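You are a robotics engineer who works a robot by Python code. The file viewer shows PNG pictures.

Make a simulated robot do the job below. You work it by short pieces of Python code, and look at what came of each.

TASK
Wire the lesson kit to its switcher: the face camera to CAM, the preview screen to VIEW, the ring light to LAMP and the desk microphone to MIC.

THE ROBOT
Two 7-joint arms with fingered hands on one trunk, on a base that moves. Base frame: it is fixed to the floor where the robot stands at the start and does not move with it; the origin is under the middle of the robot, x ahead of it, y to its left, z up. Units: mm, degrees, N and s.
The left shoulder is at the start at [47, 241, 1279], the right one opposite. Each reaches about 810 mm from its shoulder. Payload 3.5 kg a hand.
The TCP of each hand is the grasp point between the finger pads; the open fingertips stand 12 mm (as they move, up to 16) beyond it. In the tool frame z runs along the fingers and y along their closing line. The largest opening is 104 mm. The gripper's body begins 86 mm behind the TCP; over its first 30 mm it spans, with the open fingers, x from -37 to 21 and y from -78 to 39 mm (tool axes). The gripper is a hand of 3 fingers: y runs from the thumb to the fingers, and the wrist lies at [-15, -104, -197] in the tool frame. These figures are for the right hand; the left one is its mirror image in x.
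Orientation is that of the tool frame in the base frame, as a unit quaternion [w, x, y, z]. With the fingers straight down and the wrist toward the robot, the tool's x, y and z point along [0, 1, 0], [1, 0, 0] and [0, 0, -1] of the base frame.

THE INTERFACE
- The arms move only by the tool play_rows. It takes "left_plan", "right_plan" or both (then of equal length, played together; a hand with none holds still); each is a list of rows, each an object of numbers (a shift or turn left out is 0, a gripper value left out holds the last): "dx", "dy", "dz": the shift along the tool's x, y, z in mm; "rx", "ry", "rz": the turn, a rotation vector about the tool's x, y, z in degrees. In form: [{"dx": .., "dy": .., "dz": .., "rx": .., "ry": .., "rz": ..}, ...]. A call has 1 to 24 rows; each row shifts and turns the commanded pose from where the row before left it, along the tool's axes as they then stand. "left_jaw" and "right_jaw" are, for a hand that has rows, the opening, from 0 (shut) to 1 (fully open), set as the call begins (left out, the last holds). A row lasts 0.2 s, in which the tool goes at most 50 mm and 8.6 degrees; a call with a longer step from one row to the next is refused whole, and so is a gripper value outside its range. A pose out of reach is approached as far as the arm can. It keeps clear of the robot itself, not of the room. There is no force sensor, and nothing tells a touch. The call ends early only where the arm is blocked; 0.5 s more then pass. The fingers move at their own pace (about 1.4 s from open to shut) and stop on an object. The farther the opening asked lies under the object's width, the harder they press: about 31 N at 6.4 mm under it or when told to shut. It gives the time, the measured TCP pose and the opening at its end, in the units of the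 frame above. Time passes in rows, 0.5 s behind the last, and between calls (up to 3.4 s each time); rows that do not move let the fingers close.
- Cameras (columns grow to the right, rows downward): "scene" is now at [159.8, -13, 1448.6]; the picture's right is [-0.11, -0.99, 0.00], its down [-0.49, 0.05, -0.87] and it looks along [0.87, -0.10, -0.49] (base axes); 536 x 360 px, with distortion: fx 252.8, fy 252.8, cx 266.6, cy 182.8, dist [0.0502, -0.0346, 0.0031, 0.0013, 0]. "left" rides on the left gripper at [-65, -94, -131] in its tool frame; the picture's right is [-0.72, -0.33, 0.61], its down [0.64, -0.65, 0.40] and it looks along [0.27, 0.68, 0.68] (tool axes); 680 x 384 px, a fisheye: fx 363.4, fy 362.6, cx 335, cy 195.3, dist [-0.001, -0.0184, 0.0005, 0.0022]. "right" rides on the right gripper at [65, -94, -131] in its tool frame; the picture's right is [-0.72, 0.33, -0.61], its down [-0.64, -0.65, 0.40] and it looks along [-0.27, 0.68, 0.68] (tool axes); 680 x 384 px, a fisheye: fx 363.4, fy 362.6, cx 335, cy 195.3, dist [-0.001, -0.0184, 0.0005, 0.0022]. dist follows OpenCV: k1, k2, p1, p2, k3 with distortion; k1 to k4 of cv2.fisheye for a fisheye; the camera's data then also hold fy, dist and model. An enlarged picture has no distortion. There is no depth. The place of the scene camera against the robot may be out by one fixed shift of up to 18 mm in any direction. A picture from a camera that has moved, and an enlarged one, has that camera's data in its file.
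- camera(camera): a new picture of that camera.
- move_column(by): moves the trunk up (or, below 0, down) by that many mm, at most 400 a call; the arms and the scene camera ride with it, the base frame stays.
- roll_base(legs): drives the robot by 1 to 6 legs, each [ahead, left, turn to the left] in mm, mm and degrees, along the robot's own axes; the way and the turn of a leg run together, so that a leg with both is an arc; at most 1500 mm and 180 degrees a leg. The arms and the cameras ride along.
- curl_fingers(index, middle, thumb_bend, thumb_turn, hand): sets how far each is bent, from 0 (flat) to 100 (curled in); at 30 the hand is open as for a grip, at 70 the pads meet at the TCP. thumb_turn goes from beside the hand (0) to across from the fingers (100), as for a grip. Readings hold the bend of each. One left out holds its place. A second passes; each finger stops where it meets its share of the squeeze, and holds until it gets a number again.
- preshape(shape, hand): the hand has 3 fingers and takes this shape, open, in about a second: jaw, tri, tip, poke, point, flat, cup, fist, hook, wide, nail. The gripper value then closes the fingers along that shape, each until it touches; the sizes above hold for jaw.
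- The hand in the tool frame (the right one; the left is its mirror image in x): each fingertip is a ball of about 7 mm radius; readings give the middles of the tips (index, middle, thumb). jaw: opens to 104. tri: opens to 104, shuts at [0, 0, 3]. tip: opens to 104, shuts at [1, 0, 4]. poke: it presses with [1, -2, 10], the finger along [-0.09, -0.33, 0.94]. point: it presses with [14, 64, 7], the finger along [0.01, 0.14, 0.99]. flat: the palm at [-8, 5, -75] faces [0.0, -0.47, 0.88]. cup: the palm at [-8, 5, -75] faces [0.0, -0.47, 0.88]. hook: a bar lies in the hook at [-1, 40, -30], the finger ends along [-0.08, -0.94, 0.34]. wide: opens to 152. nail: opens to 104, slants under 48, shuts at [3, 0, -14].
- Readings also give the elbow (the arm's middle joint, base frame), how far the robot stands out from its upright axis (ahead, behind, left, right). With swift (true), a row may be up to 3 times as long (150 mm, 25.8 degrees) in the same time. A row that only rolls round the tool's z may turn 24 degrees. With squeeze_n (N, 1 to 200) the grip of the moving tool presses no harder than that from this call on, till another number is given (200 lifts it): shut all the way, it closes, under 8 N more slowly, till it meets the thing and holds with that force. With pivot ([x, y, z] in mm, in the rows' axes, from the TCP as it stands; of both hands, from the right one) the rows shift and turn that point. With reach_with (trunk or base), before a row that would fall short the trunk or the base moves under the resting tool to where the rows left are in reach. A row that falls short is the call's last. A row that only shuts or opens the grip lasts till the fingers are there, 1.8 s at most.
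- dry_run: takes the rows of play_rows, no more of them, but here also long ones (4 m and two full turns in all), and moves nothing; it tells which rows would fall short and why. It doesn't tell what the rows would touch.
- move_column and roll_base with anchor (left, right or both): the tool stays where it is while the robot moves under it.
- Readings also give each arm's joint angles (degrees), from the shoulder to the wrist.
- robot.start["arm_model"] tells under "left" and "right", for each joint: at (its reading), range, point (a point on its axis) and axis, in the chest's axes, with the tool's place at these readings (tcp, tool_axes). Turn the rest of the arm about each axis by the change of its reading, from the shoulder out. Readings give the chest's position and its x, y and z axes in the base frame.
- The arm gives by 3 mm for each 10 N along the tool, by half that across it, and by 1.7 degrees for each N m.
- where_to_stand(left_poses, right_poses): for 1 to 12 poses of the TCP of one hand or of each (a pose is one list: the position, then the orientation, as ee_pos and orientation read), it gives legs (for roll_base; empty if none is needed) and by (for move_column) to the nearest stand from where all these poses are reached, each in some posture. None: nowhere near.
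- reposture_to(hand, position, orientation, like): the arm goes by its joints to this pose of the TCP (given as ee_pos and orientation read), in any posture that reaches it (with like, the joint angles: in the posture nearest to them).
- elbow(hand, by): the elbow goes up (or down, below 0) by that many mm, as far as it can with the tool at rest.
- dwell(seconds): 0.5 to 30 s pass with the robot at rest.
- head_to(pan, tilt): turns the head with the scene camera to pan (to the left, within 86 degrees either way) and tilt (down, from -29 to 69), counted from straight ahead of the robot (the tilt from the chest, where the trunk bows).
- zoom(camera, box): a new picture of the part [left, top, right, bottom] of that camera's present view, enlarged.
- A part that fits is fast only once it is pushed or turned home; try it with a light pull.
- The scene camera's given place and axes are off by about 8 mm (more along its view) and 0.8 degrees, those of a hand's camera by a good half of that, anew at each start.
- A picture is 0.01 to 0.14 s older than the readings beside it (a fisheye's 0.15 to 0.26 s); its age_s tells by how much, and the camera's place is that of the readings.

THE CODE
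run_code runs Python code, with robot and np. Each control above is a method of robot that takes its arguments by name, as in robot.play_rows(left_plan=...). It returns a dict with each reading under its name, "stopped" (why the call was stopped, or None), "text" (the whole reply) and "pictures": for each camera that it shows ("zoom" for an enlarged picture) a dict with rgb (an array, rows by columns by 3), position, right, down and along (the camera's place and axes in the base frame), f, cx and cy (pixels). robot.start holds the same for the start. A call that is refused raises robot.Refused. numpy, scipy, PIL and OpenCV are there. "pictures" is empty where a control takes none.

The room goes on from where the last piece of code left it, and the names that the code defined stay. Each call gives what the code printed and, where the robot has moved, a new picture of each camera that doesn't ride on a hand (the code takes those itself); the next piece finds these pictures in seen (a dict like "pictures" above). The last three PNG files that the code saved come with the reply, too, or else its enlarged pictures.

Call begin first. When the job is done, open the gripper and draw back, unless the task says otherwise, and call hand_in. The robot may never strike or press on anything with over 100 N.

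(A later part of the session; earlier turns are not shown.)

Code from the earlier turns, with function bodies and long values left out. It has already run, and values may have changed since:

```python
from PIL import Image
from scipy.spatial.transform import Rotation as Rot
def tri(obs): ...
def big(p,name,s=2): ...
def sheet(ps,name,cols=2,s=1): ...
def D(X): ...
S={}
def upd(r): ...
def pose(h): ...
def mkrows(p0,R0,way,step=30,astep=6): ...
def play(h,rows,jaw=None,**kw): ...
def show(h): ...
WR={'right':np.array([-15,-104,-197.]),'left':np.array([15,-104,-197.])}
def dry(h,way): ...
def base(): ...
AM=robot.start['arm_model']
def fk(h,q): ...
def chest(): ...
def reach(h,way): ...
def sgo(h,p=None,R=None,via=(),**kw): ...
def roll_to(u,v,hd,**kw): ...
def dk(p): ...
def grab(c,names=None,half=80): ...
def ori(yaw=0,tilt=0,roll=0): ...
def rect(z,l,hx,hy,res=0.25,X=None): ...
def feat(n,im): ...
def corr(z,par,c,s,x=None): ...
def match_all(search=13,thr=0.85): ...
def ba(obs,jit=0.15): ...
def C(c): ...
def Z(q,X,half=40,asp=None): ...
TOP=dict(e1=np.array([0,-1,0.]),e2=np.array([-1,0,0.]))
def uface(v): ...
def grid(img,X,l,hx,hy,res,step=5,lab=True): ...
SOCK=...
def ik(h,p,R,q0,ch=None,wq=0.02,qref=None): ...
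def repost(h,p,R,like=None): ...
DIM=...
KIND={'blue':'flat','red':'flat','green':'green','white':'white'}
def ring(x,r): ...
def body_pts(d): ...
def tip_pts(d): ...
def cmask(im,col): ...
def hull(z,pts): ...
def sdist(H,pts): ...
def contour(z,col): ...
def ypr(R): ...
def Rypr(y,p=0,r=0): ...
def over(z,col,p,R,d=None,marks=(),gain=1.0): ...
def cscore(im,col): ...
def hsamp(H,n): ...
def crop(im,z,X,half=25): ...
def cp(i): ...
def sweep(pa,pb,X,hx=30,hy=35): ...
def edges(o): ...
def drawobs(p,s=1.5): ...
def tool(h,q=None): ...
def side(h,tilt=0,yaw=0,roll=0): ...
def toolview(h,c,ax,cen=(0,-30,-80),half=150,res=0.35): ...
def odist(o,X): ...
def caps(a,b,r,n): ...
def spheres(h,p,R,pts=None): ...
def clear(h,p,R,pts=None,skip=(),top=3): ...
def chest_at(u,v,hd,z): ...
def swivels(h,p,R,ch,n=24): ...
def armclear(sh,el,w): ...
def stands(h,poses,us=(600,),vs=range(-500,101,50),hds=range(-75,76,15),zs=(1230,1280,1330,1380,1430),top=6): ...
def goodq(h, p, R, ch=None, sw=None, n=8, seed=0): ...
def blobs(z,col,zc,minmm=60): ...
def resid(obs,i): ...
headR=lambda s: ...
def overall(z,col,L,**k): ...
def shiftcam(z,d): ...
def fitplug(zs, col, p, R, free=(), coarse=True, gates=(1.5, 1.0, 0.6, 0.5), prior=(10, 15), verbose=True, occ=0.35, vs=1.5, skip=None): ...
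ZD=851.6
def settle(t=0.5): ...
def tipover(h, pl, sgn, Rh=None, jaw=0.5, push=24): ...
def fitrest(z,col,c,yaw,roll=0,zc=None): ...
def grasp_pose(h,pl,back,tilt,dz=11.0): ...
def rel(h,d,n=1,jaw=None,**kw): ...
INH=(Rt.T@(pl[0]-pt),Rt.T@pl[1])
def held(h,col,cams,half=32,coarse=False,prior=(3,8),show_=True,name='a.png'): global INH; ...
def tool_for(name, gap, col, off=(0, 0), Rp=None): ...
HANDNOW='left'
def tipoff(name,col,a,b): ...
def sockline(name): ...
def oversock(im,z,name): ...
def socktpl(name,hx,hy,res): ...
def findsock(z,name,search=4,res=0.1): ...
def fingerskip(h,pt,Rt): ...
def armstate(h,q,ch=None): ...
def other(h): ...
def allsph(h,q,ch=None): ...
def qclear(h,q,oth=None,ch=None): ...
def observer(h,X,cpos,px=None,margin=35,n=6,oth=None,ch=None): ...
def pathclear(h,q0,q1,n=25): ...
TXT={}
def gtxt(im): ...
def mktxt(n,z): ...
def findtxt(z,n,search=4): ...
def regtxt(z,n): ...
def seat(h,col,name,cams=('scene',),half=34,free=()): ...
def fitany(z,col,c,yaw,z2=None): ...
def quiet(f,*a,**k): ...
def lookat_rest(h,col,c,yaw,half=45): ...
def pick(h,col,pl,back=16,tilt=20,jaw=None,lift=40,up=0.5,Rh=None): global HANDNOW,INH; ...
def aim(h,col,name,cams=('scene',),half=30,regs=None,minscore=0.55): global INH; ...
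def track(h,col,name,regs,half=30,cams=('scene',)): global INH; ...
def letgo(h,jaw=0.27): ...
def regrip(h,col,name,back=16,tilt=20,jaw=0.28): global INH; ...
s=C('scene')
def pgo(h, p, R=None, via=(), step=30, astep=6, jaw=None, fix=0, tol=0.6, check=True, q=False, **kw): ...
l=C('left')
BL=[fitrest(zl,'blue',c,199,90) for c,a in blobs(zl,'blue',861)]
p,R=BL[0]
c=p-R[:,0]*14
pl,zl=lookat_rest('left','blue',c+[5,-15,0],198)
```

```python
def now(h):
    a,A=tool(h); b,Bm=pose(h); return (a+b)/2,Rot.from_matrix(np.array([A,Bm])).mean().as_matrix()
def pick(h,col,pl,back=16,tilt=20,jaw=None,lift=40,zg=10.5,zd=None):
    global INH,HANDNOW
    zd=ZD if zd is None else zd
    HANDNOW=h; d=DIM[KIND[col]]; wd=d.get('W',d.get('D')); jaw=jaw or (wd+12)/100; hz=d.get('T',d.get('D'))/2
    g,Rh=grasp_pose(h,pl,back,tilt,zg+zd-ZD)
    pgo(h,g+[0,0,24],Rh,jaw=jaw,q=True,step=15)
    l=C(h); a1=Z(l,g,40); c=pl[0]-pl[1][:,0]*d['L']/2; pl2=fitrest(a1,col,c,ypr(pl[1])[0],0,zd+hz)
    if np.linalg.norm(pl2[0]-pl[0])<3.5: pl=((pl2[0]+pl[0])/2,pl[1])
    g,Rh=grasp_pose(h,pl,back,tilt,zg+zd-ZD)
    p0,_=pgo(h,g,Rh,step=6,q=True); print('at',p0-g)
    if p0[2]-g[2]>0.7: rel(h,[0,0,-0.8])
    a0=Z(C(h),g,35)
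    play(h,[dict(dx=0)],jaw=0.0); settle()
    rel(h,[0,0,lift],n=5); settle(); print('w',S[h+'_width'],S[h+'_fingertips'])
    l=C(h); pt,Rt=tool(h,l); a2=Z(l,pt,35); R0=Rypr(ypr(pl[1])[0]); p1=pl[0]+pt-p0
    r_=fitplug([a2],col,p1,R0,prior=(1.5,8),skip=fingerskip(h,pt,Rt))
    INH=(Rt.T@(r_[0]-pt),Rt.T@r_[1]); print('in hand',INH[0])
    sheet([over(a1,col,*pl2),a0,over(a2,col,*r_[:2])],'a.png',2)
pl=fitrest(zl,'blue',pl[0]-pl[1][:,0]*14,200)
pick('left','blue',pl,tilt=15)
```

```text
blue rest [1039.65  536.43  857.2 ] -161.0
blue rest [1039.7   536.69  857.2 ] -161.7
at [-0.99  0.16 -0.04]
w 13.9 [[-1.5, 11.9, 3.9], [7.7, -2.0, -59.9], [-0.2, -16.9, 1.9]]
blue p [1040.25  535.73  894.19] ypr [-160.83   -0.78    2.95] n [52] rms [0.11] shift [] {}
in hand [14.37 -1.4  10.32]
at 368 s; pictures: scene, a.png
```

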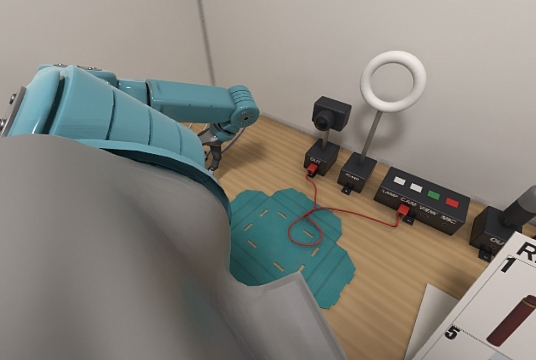

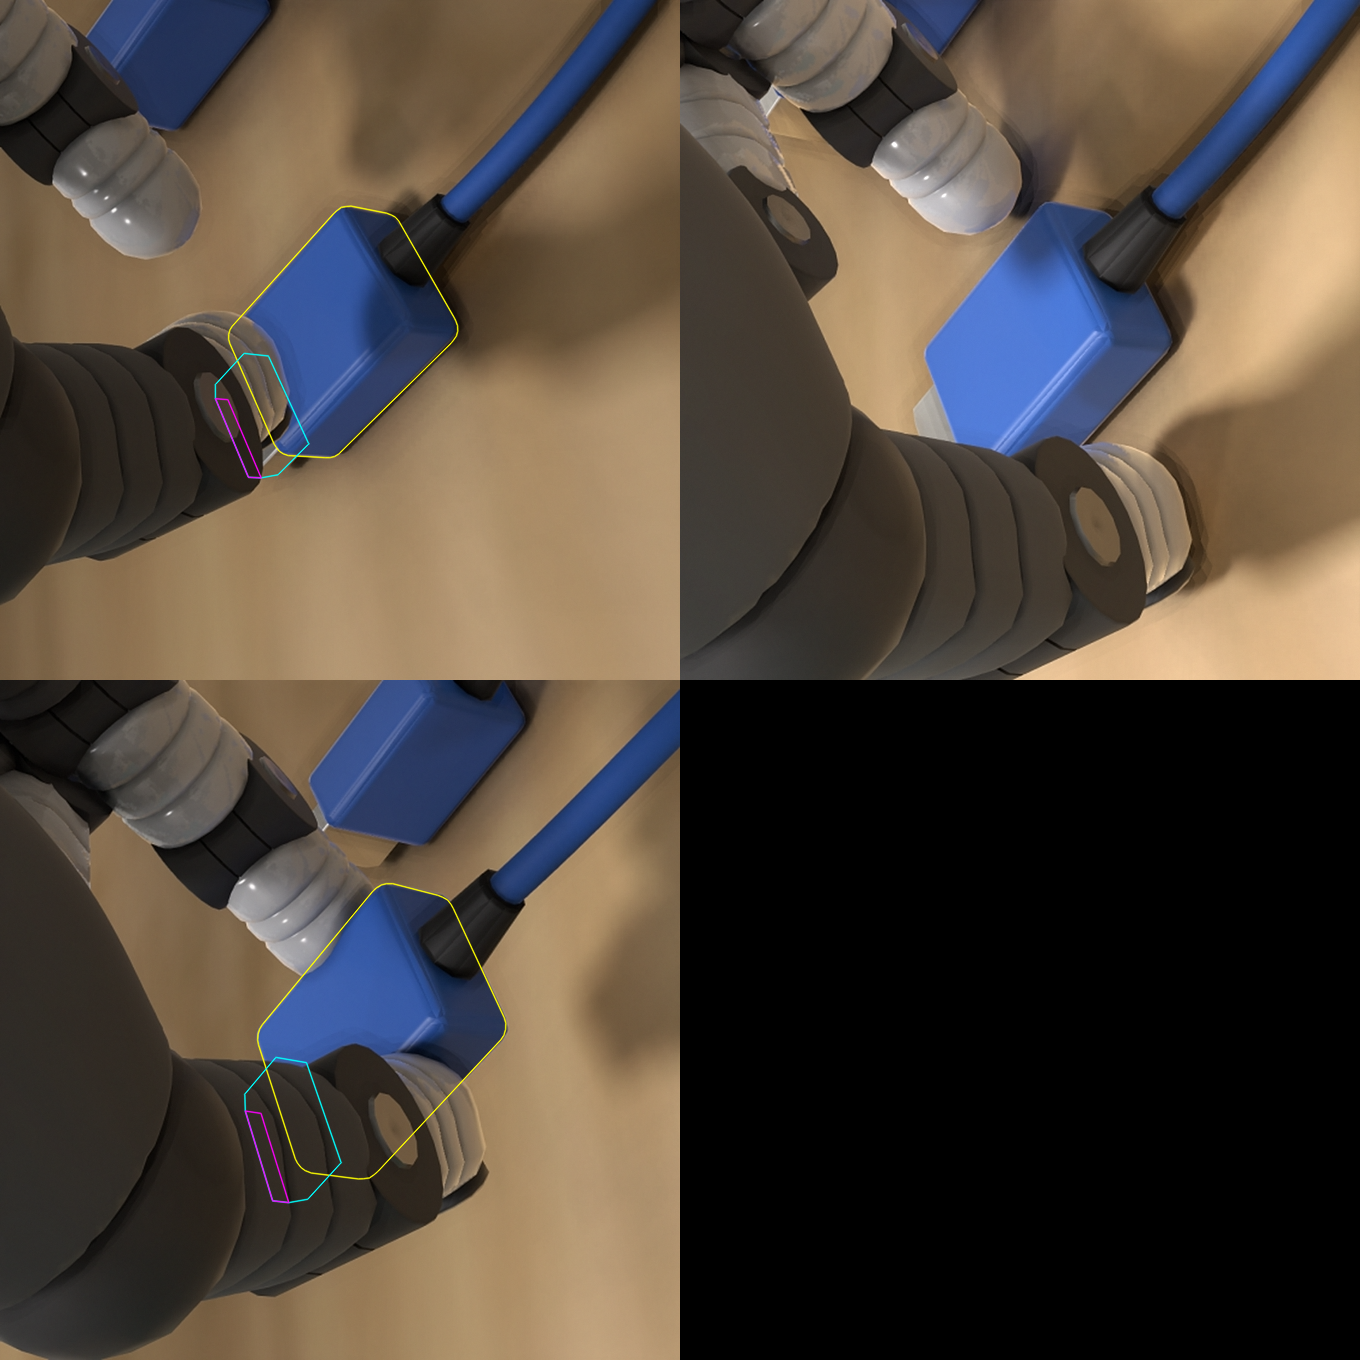

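```python
pgo('left',[1150,540,1200],side('left',15,90),via=[([1100,550,1020],side('left',10,160))],step=15,astep=4)
upd(robot.head_to(pan=60,tilt=40))
upd(robot.move_column(by=300)); base(); show('left'); settle(1)
big(C('scene'),'a.png'); big(C('left'),'b.png',1.5)
```

```text
left at [1149.74  540.15 1200.95] err [ 0.26 -0.15 -0.95] [ 0.26 -0.15 -0.23] w 14.0 elbow [ 847.  558. 1208.] q [ -48.   61.   95.  114.   62. -100.    6.]
base [630.97  84.26] hd -30.4 chest [ 630.91   85.28 1582.8 ] bow 0.1 out [275.0, 264.0, 683.0, 483.0] travel [-677.0, 77.0]
left tcp [1150.8   540.26 1499.8 ] y [ 1.  0. -0.] z [-0.    0.26 -0.97] w 14.0 elbow [ 891.71  532.8  1463.4 ] wrist [1047.35  503.97 1694.31] q [-13.9, 61.3, 70.7, 112.1, 46.8, -113.2, -2.1]
at 381 s; pictures: scene, a.png, b.png
```

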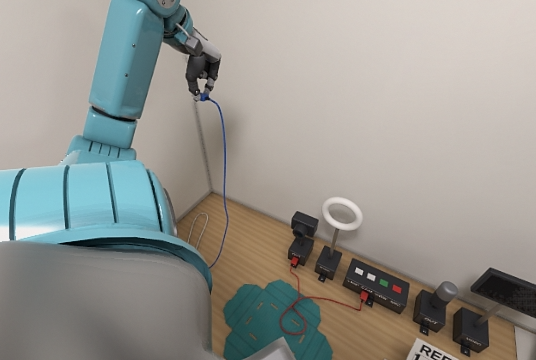

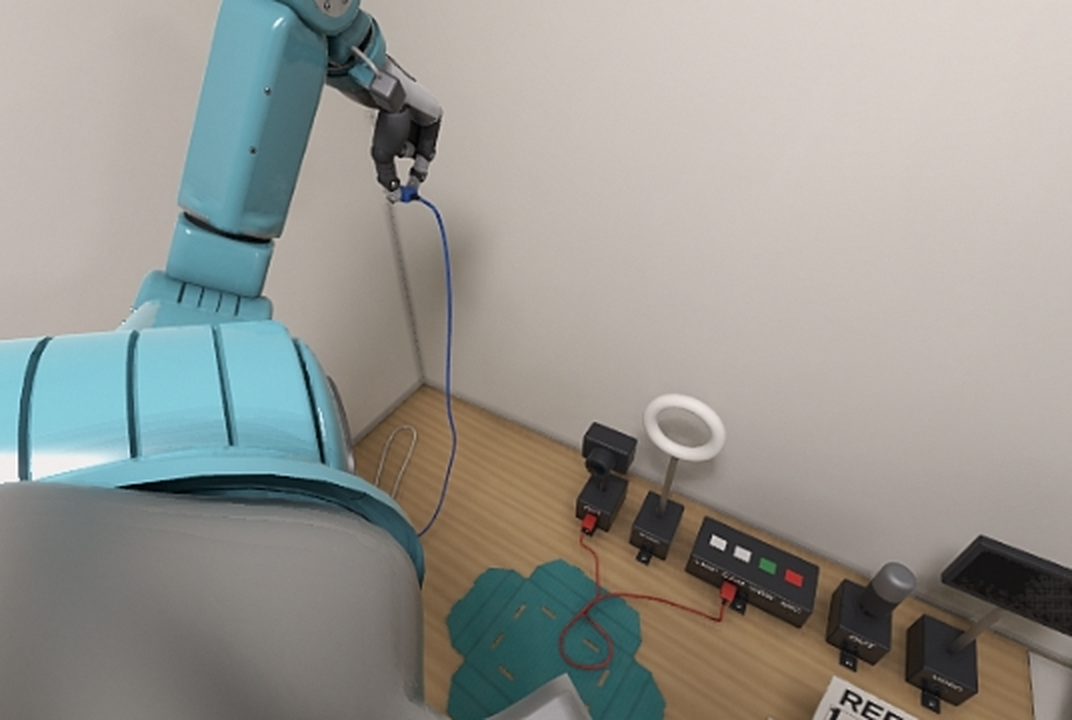

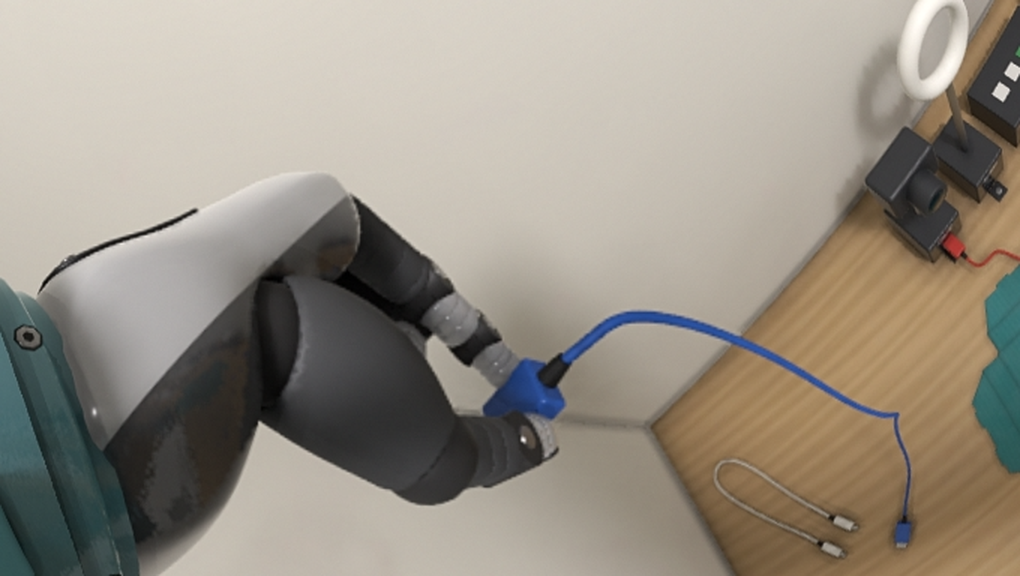

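```python
upd(robot.move_column(by=60))
pgo('left',[1100,500,1610],side('left',15,45),step=12,astep=3); settle(2)
HANDNOW='left'
pa=tool_for('VIDEO',-9,'blue'); pb=tool_for('VIDEO',45,'blue'); print(pa[0],clear('left',*pa,skip=('thumb','fing')),clear('left',*pb,skip=('thumb','fing')))
for o in stands('left',[pa,pb,(np.array([1190,-120,950.]),pa[1])],us=(640,),vs=range(-150,101,25),hds=range(-80,-29,10),zs=(1280,1330,1380),top=14): print(o)
upd(robot.head_to(pan=55,tilt=45)); big(C('left'),'b.png',1.5)
```

```text
left at [1100.08  500.87 1610.99] err [-0.08 -0.87 -0.99] [-0.26  0.13  0.08] w 14.0 elbow [ 877.  555. 1559.] q [ -27.   66.   92.  108.   85. -116.  -29.]
[1252.37 -234.44  887.32] [(24, 'mic', 'flange'), (33, 'mic', 'wrist'), (33, 'screen', 'flange')] [(4, 'gusset', 'cam'), (45, 'poster', 'wrist'), (46, 'poster', 'cam')]
(40, array([40., 43., 41., 24.]), 406, 640, -50, -70, 1280)
(40, array([40., 43., 41., 22.]), 439, 640, -50, -70, 1330)
(40, array([41., 43., 40., 20.]), 400, 640, -25, -80, 1280)
(40, array([41., 43., 40., 19.]), 431, 640, -25, -80, 1330)
(40, array([40., 43., 40., 19.]), 466, 640, -25, -80, 1380)
(40, array([40., 43., 42., 27.]), 406, 640, 0, -80, 1280)
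(40, array([40., 43., 42., 25.]), 437, 640, 0, -80, 1330)
(40, array([40., 42., 41., 24.]), 472, 640, 0, -80, 1380)
(39, array([40., 42., 39., 17.]), 401, 640, -75, -70, 1280)
(39, array([41., 43., 39., 15.]), 433, 640, -75, -70, 1330)
(39, array([39., 42., 39., 20.]), 474, 640, -50, -70, 1380)
(39, array([39., 43., 43., 30.]), 414, 640, -25, -70, 1280)
(39, array([39., 43., 42., 27.]), 446, 640, -25, -70, 1330)
(39, array([39., 43., 44., 32.]), 414, 640, 25, -80, 1280)
at 394 s; pictures: scene, b.png
```

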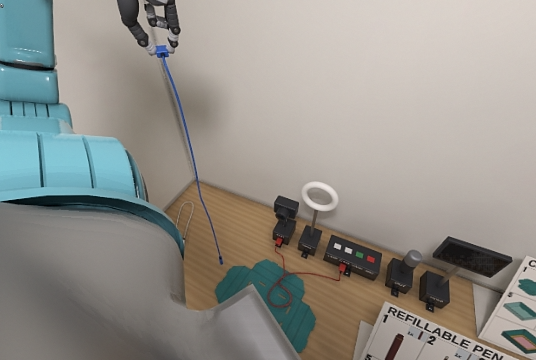

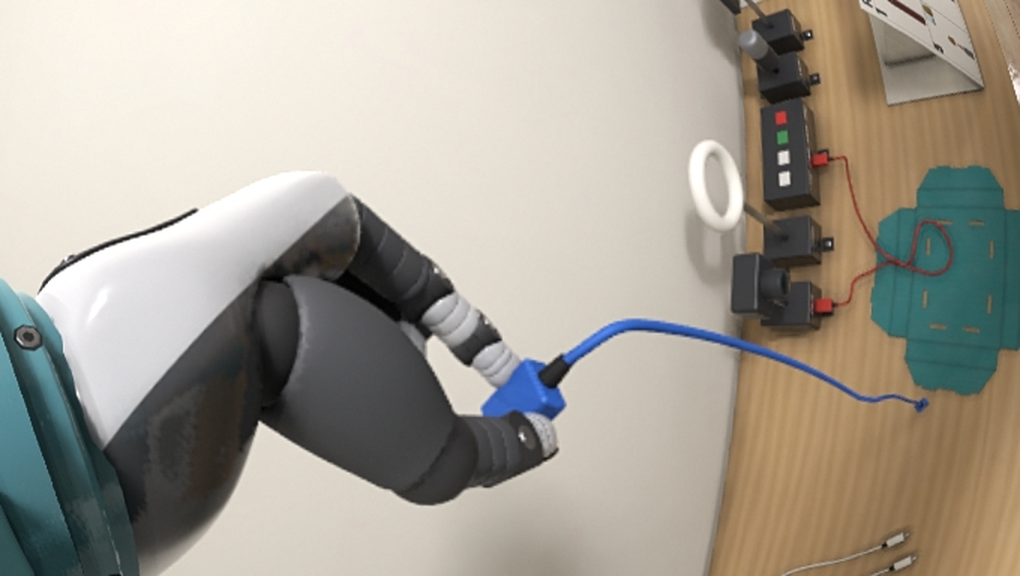

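```python
s=C('scene'); l=C('left'); print('free plug',tri([(s,221,262),(l,921/1.5,404/1.5)]))
pgo('left',[1060,420,1600],side('left',15,0),step=8,astep=3)
roll_to(640,-25,-62,anchor='left'); show('left'); show('right')
upd(robot.head_to(pan=75,tilt=45)); settle(1); big(C('left'),'b.png',1.5)
```

```text
free plug (array([1077.67,  470.15,  894.5 ]), array([1.83, 1.83]))
left at [1058.59  419.31 1599.19] err [1.41 0.69 0.81] [ 0.17 -0.07  0.11] w 14.0 elbow [ 857.  565. 1575.] q [ -41.   66.   94.  110.  117. -111.  -53.]
base [640.    -9.64] hd -30.2 chest [ 639.52   -9.35 1640.4 ] bow -0.0 out [240.0, 267.0, 710.0, 492.0] travel [-734.0, 20.0]
left tcp [1059.88  419.87 1601.4 ] y [-0. -1.  0.] z [ 0.26 -0.   -0.97] w 14.0 elbow [ 823.66  486.62 1602.9 ] wrist [1023.7   524.55 1795.26] q [-65.0, 62.9, 113.3, 91.8, 119.0, -115.3, -72.8]
right tcp [ 587.76 -440.68 1268.3 ] y [ 0.94 -0.34  0.  ] z [ 0. -0. -1.] w 20.9 elbow [ 258.61 -258.51 1519.7 ] wrist [ 484.5  -419.54 1465.13] q [-66.7, 30.1, 41.0, 137.8, 58.3, -46.5, -15.1]
at 403 s; pictures: scene, b.png
```

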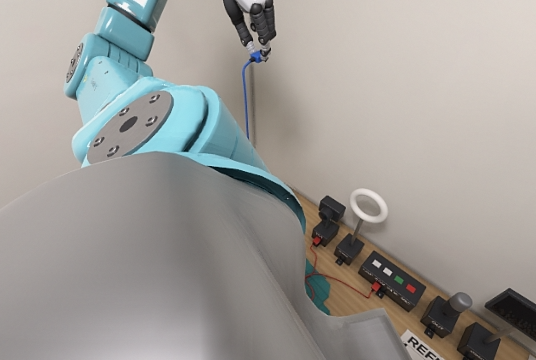

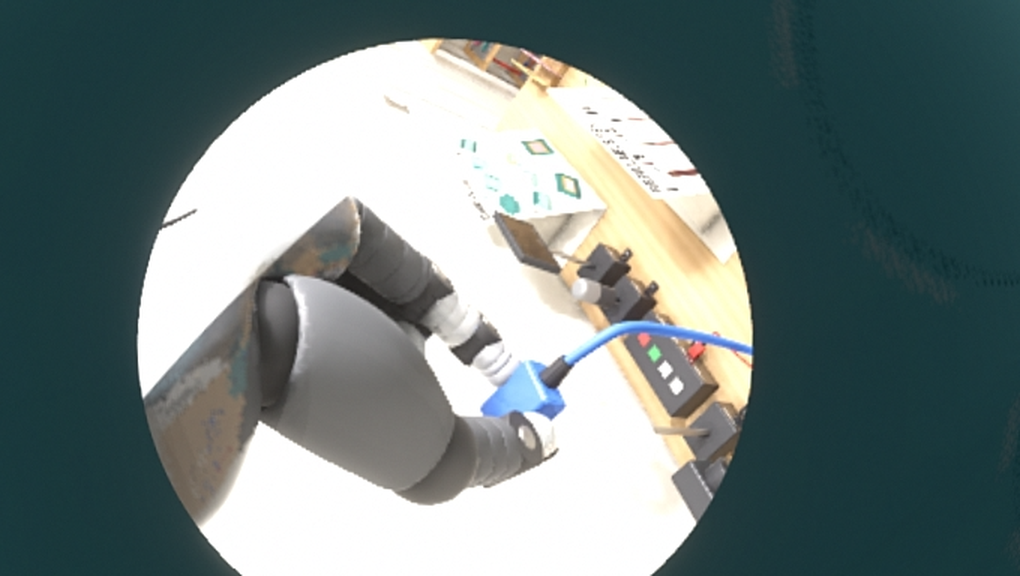

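```python
Rl=side('left',15,0)
way=[([1050,400,1540],Rl),([1040,220,1370],Rl),([1060,150,1290],Rl)]
print(dry('left',way))
pgo('left',way[1][0],Rl,via=way[:1],step=12,astep=3); settle(0.5)
upd(robot.head_to(pan=40,tilt=50)); big(C('left'),'b.png',1.5); big(C('scene'),'a.png')
```

```text
every row is in reach
left fingertips at the last pose, as now bent (base frame): [[1061.0, -129.0, 1285.0], [1057.0, -114.0, 1348.0], [1068.0, -101.0, 1287.0]]
left at [1039.08  218.53 1369.52] err [0.92 1.47 0.48] [ 0.2  -0.02  0.09] w 14.0 elbow [ 765.  443. 1479.] q [-45.  41.  54. 135.  89. -79. -61.]
at 412 s; pictures: scene, b.png, a.png
```

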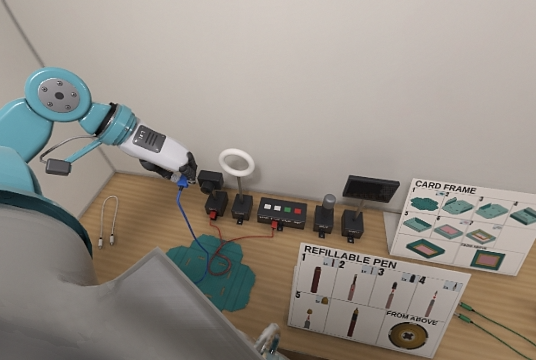

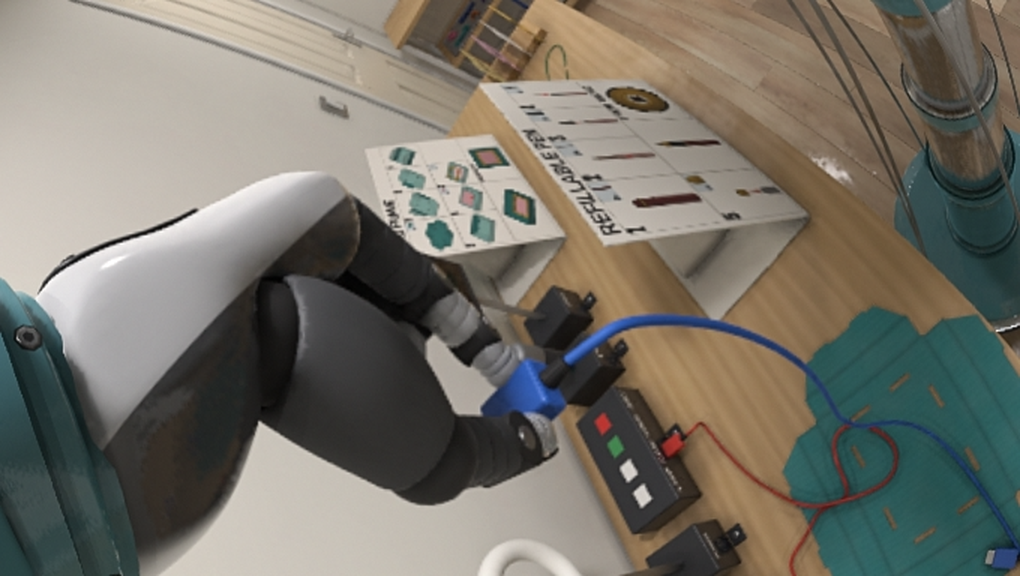

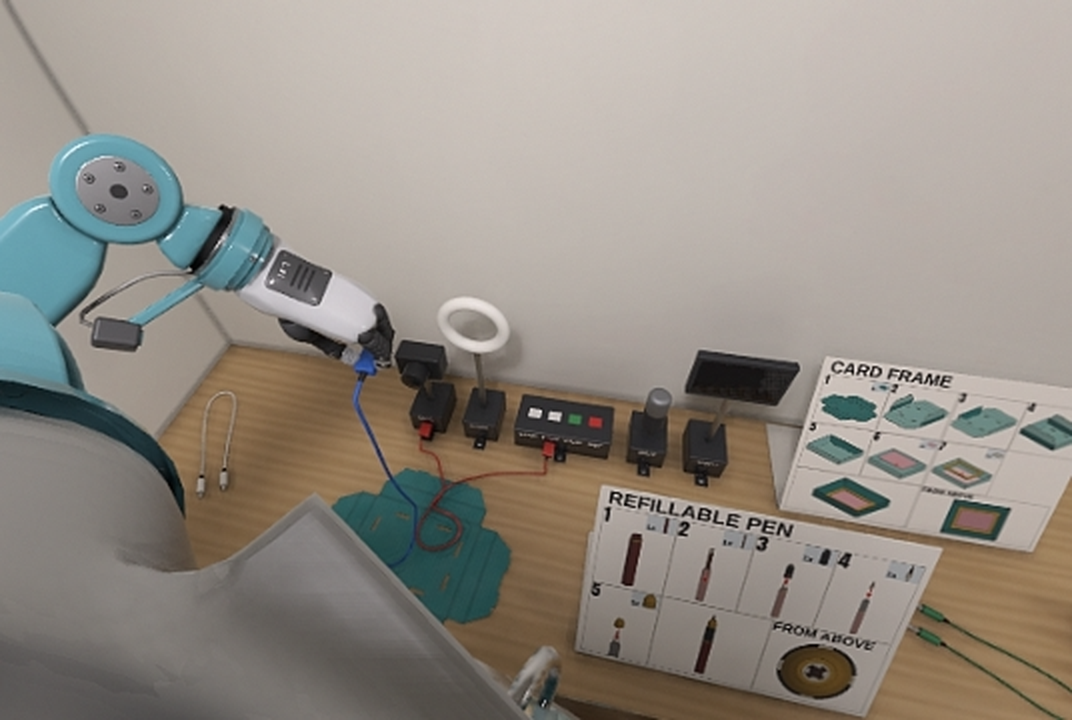

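```python
pgo('left',[1130,70,1230],Rl,via=[([1070,130,1300],Rl)],step=12,astep=3)
roll_to(640,-10,-60,anchor='left'); show('left')
upd(robot.move_column(by=1450-S['chest position'][2],anchor='left')); base(); show('left'); show('right')
upd(robot.head_to(pan=45,tilt=48)); settle(0.5)
held('left','blue',['scene']); big(C('scene'),'b.png')
```

```text
left at [1130.11   70.11 1230.13] err [-0.11 -0.11 -0.13] [-0.14  0.34  0.2 ] w 14.0 elbow [ 886.  364. 1417.] q [ -6.  44.  -4. 110.  61. -60. -53.]
base [640.53  -7.65] hd -59.9 chest [ 639.45   -9.89 1640.9 ] bow -0.0 out [240.0, 267.0, 538.0, 492.0] travel [-734.0, 20.0]
left tcp [1130.46   72.61 1230.5 ] y [ 0. -1.  0.] z [ 0.26 -0.   -0.97] w 14.1 elbow [ 892.52  359.15 1490.8 ] wrist [1093.71  176.83 1424.5 ] q [-59.7, 28.4, 41.3, 122.4, 71.8, -45.2, -59.8]
base [640.53  -7.65] hd -59.9 chest [ 641.16  -15.33 1451.5 ] bow 0.7 out [240.0, 267.0, 532.0, 489.0] travel [-544.0, 211.0]
left tcp [1130.8   72.5 1231.6] y [ 0. -1.  0.] z [ 0.26 -0.   -0.97] w 14.1 elbow [ 905.68  373.47 1351.9 ] wrist [1094.43  176.76 1425.65] q [-66.4, 31.8, 80.0, 140.6, 91.8, -68.8, -43.2]
right tcp [ 382.7 -359.  1080. ] y [ 0.65 -0.76  0.  ] z [ 0. -0. -1.] w 20.9 elbow [ 191.24  -41.55 1333.3 ] wrist [ 303.57 -288.97 1276.68] q [-66.3, 29.0, 41.0, 137.8, 58.7, -46.3, -16.4]
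blue p [1146.23   74.03 1224.98] ypr [ 0.76 -4.45  2.28] n [54, 80] rms [0.11, 0.15] shift [-0.49 -0.45 -0.33] {}
in hand [14.39 -1.87  9.51] change [ 0.02 -0.47 -0.81] [-1.08 -3.71  0.48]
at 427 s; pictures: scene, a.png, b.png
```

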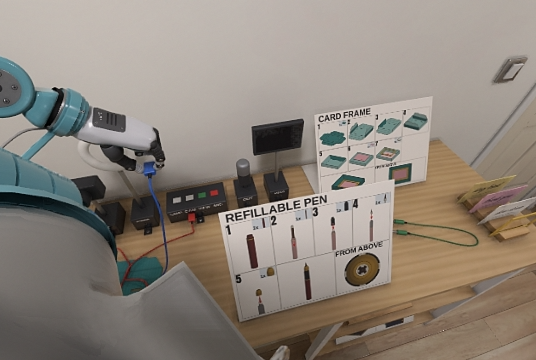

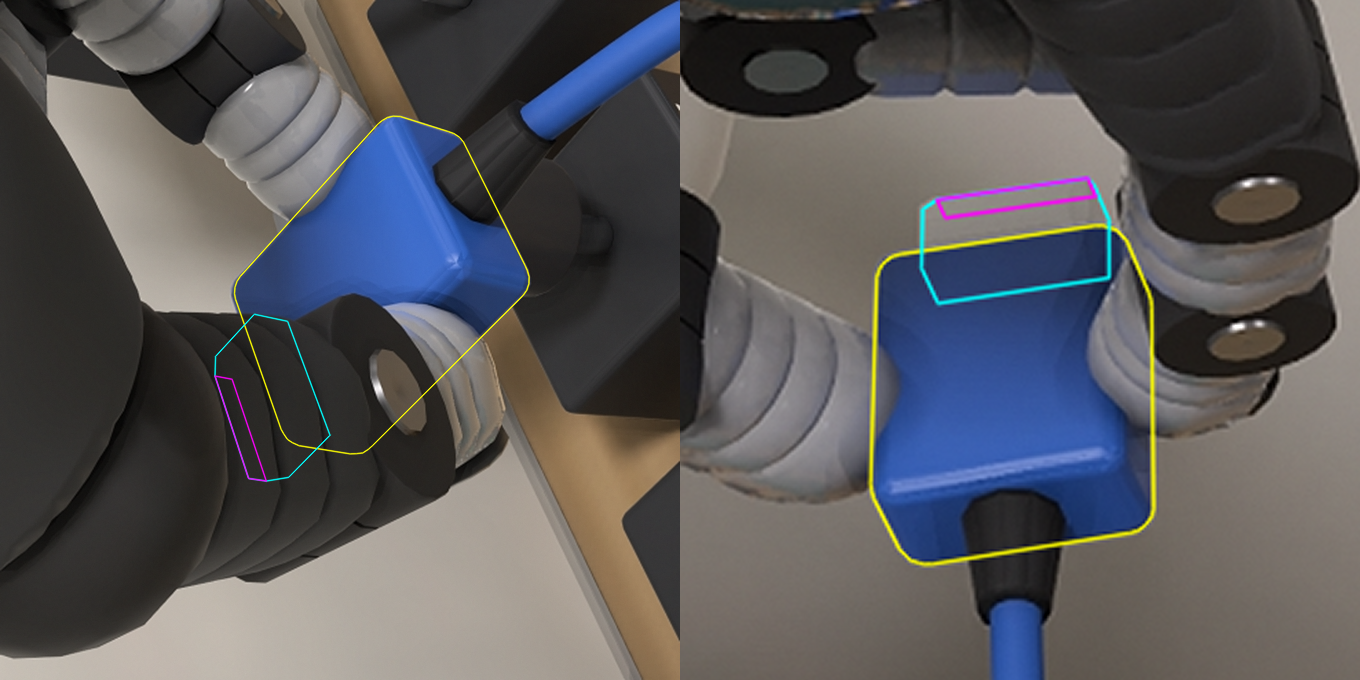

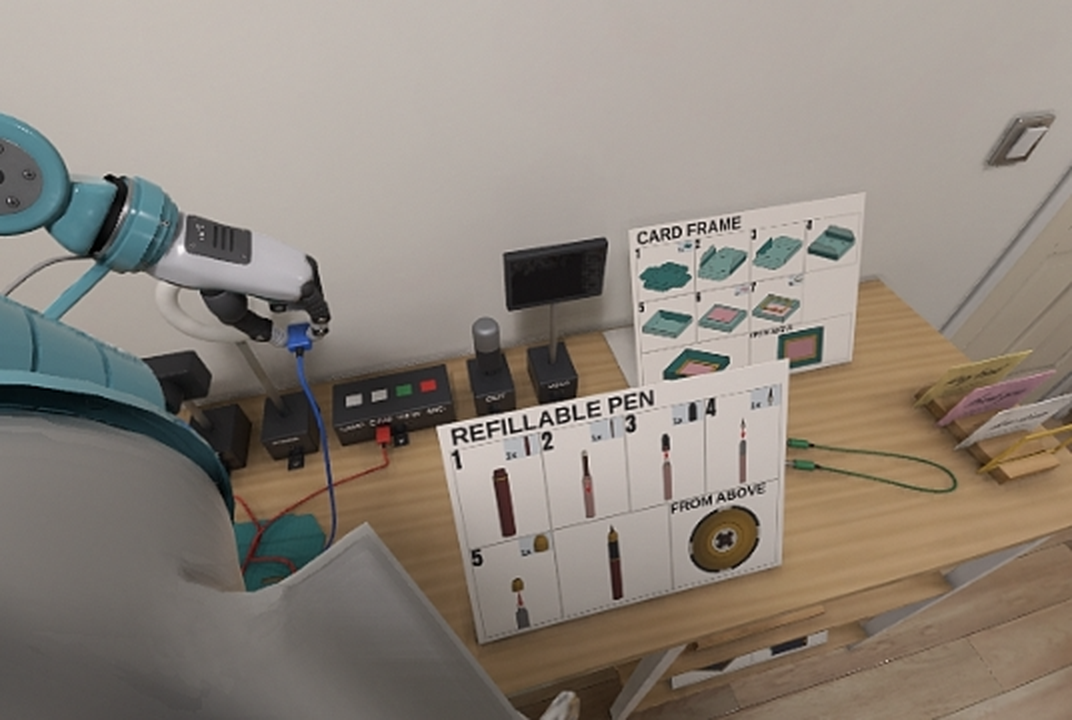

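```python
def swivel_now(h):
    c,Rc=chest(); sh=c+Rc@np.array(AM[h]['point'][1]); p,R=pose(h); w=p+R@WR[h]; ax=(w-sh)/np.linalg.norm(w-sh); up=np.array([0,0,1.])-ax*ax[2]; up/=np.linalg.norm(up); out=np.cross(up,ax)*(1 if h=='left' else -1)
    e=D(S[h+'_elbow'])-sh; return np.degrees(np.arctan2(e@out,e@up))
def pathcheck(h,way,n=4):
    p,R=pose(h); ch=chest()
    for p1,R1 in way:
        p1=np.array(p1,float); rv=Rot.from_matrix(R.T@R1).as_rotvec()
        for t in np.linspace(0,1,n+1)[1:]:
            pp=p+(p1-p)*t; RR=R@Rot.from_rotvec(rv*t).as_matrix(); L,sw=swivels(h,pp,RR,ch)
            print(pp.round(),clear(h,pp,RR,skip=('thumb','fing'),top=2),'L',round(L),[round(armclear(*s[1:])) for s in sw])
        p,R=p1,R1
def status(h):
    p,R,pts=armstate(h,S[h+'_joint angles']); print('clear',clear(h,*pose(h),pts,skip=('thumb','fing'),top=4),'swivel',round(swivel_now(h)))
pv,Rv=tool_for('VIDEO',8,'blue',off=(-30,0)); print(pv,np.degrees(np.arcsin(Rv[0,2])))
way=[([1200,-30,1080],Rv),([1222,-150,980],Rv),(pv+[-5,0,15],Rv),tool_for('VIDEO',-9,'blue')]
pathcheck('left',way,2); status('left'); print(dry('left',way))
```

```text
[1235.94 -264.93  887.56] 10.581859503744019
[1165.   21. 1156.] [(123, 'poster', 'palm'), (148, 'ring', 'flange')] L 299 [197, 196, 193, 189, 184, 180, 132]
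[1200.  -30. 1080.] [(98, 'poster', 'palm'), (105, 'ring', 'wrist')] L 367 [126, 121, 117, 116, 117, 121, 101]
[1211.  -90. 1030.] [(50, 'poster', 'cam'), (76, 'screen', 'palm')] L 409 [130, 121, 114, 113, 115, 93, 58]
[1222. -150.  980.] [(28, 'poster', 'cam'), (50, 'screen', 'palm')] L 460 [100, 100, 96, 88, 73, 45, 13]
[1226. -207.  941.] [(43, 'screen', 'flange'), (46, 'mic', 'flange')] L 505 [74, 76, 81, 72, 46, 13, -9]
[1231. -265.  903.] [(37, 'screen', 'wrist'), (40, 'screen', 'flange')] L 556 [54, 53, 53, 51, 28, 5, -8]
[1242. -250.  895.] [(28, 'screen', 'wrist'), (30, 'mic', 'flange')] L 562 [47, 47, 49, 51, 30, 9, -4]
[1253. -235.  888.] [(14, 'mic', 'flange'), (21, 'screen', 'flange')] L 568 [44, 45, 47, 49, 32, 12, 3]
clear [(191, 'poster', 'palm'), (204, 'ring', 'palm'), (214, 'ring', 'flange'), (253, 'ring', 'wrist')] swivel 109
every row is in reach
left fingertips at the last pose, as now bent (base frame): [[1153.0, -550.0, 883.0], [1154.0, -534.0, 946.0], [1160.0, -522.0, 883.0]]
at 427 s; pictures: scene
```

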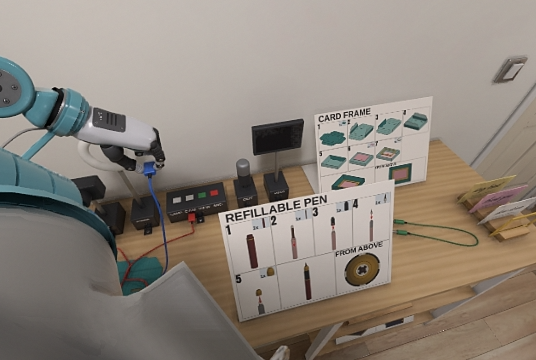

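```python
pgo('left',[1200,-30,1080],Rv,step=12,astep=3); status('left')
upd(robot.move_column(by=-55,anchor='left')); base()
upd(robot.elbow(hand='left',by=80)); show('left'); status('left')
pgo('left',[1222,-130,995],Rv,step=10,astep=3); status('left')
big(C('left'),'a.png',1.5)
```

```text
left at [1200.29  -30.13 1079.52] err [-0.29  0.13  0.48] [-0.16  0.45 -0.15] w 13.1 elbow [ 992.  287. 1261.] q [-35.  42.  36. 114.  70. -59. -46.]
clear [(97, 'poster', 'palm'), (106, 'ring', 'wrist'), (116, 'ring', 'flange'), (118, 'poster', 'cam')] swivel 117
base [640.53  -7.65] hd -59.9 chest [ 643.5   -18.03 1395.8 ] bow 1.5 out [336.0, 265.0, 561.0, 487.0] travel [-489.0, 266.0]
left tcp [1201.74  -30.91 1080.4 ] y [-0.   -1.    0.04] z [ 0.19 -0.04 -0.98] w 13.2 elbow [1030.46  317.33 1298.3 ] wrist [1180.31   81.47 1272.13] q [-55.3, 56.1, 47.4, 119.7, 80.1, -48.2, -35.7]
clear [(99, 'poster', 'palm'), (104, 'ring', 'wrist'), (114, 'ring', 'flange'), (114, 'ring', 'fore')] swivel 98
left at [1221.19 -130.46  994.54] err [0.81 0.46 0.46] [0.09 0.03 0.35] w 13.1 elbow [1083.  229. 1250.] q [-15.  62.   1. 102.  67. -40. -28.]
clear [(28, 'poster', 'cam'), (53, 'screen', 'palm'), (59, 'mic', 'palm'), (87, 'screen', 'flange')] swivel 101
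at 437 s; pictures: scene, a.png
```

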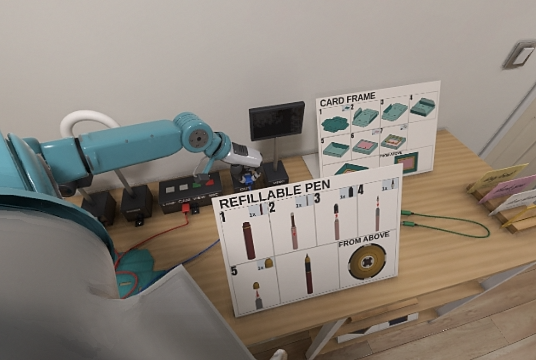

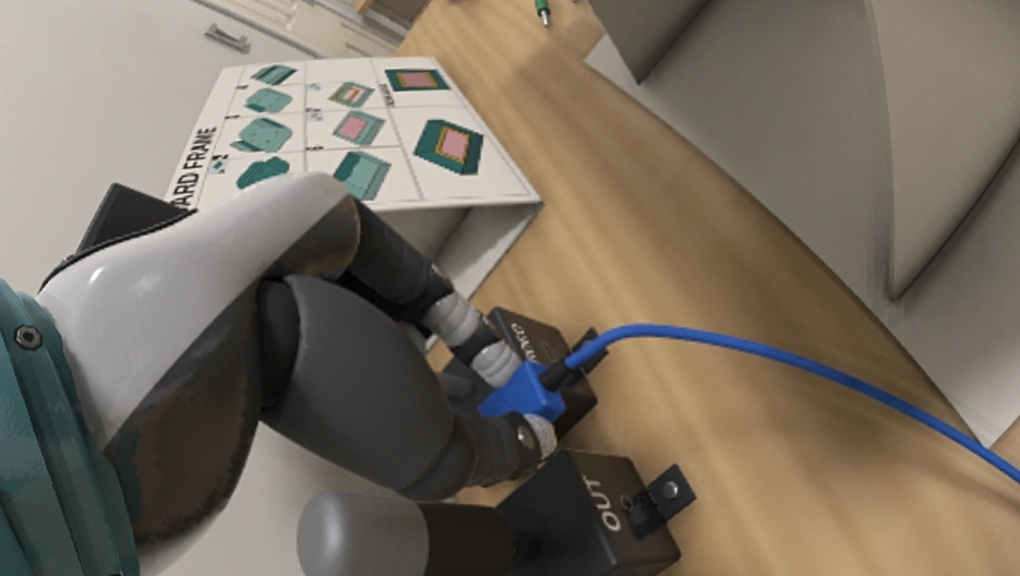

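```python
l=C('left'); zk=Z(l,np.array(SOCK['MOUT'])+[0,0,10],36); TXT['MOUT']=mktxt('MOUT',zk)
upd(robot.elbow(hand='left',by=50)); status('left')
pv,Rv=tool_for('VIDEO',10,'blue',off=(-32,0))
pgo('left',pv,Rv,via=[([1226,-207,941],Rv),(pv+[-3,0,15],Rv)],step=8,astep=3); status('left')
OFF={}
aim('left','blue','VIDEO',cams=()); big(C('left'),'b.png',1.5)
```

```text
MOUT seen off by [-0.4 -1.4] score 0.96 view dir [ 0.49 -0.34 -0.81]
clear [(28, 'poster', 'cam'), (52, 'screen', 'palm'), (59, 'mic', 'palm'), (87, 'screen', 'flange')] swivel 84
left at [1234.52 -267.45  887.96] err [-0.59  0.51 -0.4 ] [-0.02 -0.1  -0.2 ] w 13.2 elbow [1077.   67. 1183.] q [ 26.  38. -32.  60.  64. -34. -42.]
clear [(14, 'poster', 'fore'), (32, 'screen', 'wrist'), (38, 'screen', 'flange'), (39, 'mic', 'wrist')] swivel 120
VIDEO seen off by [-2. -2.] score 0.93 view dir [ 0.67 -0.36 -0.65]
blue p [1250.84 -265.84  880.63] ypr [ 1.71 -0.72  1.22] n [47] rms [0.11] shift [] {}
in hand [14.03 -1.34 10.38] change [-0.37  0.53  0.87] [ 1.17 -0.76  1.28]
tip - socket [ -9.02 -32.17  -0.06] ypr [ 1.71 -0.72  1.22]
at 444 s; pictures: scene, a.png, b.png
```

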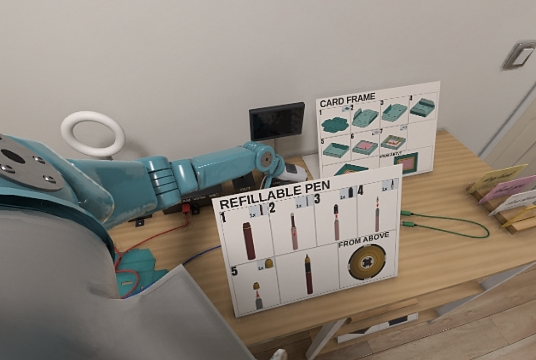

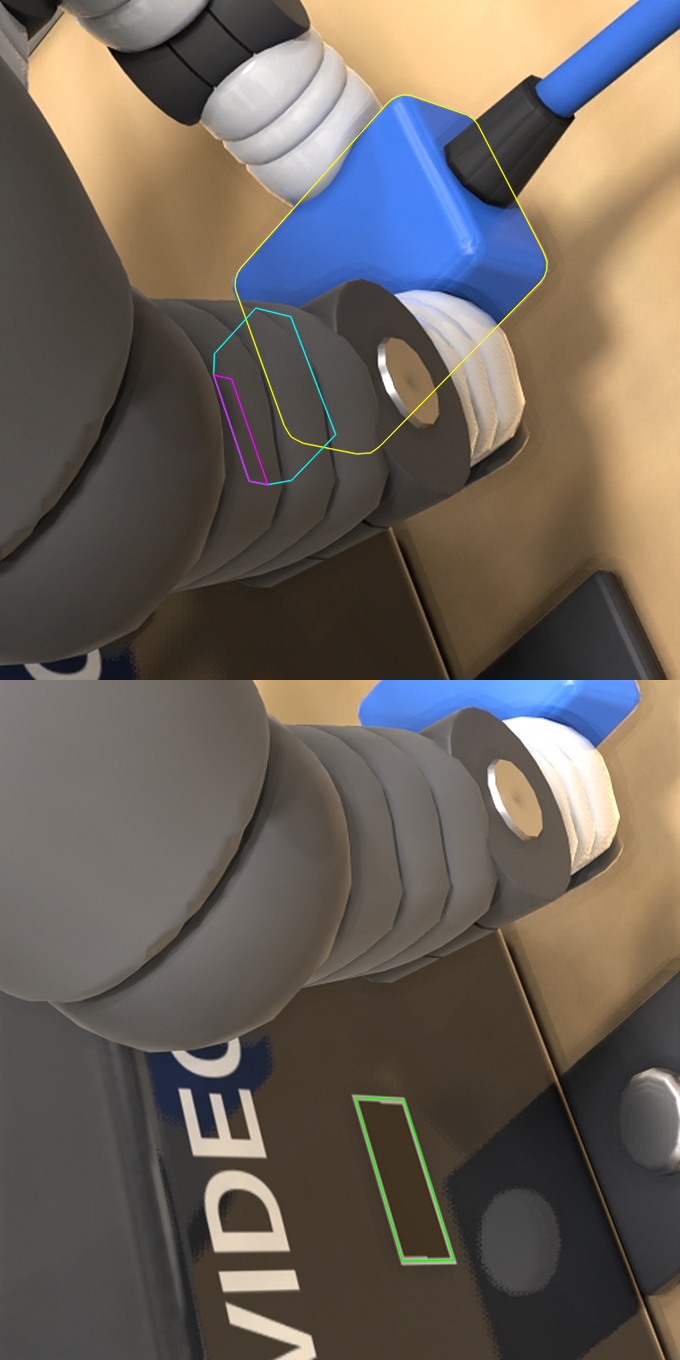

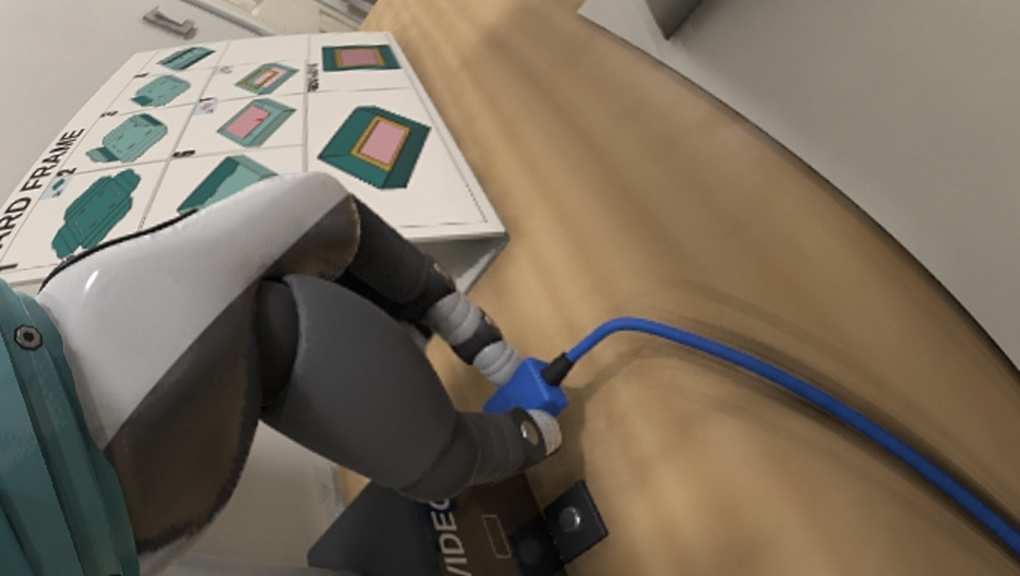

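```python
upd(robot.elbow(hand='left',by=90)); status('left'); settle(1)
e=aim('left','blue','VIDEO',cams=())
TAB={}
def tabtpl(h,name):
    X=np.array(SOCK[name]); c=np.array([X[0]-14,X[1]+3,ZD+2.5]); z=shiftcam(Z(C(h),c,30),-OFF[h])
    im=rect(z,TOP,16,13,0.1,c); TAB[name]=(c,im); return im
im=tabtpl('left','VIDEO'); Image.fromarray(im).resize((640,520)).save('b.png')
```

```text
clear [(33, 'screen', 'wrist'), (38, 'screen', 'flange'), (39, 'mic', 'wrist'), (43, 'mic', 'flange')] swivel 66
VIDEO seen off by [-0.3 -1.4] score 0.95 view dir [ 0.67 -0.36 -0.65]
blue p [1252.89 -267.56  879.83] ypr [ 1.02 -1.72  1.12] n [48] rms [0.11] shift [] {}
in hand [15.1  -0.71 10.19] change [ 1.07  0.63 -0.2 ] [-0.1  -0.96 -0.69]
tip - socket [ -6.96 -34.    -0.7 ] ypr [ 1.02 -1.72  1.12]
at 447 s; pictures: scene, a.png, b.png
```

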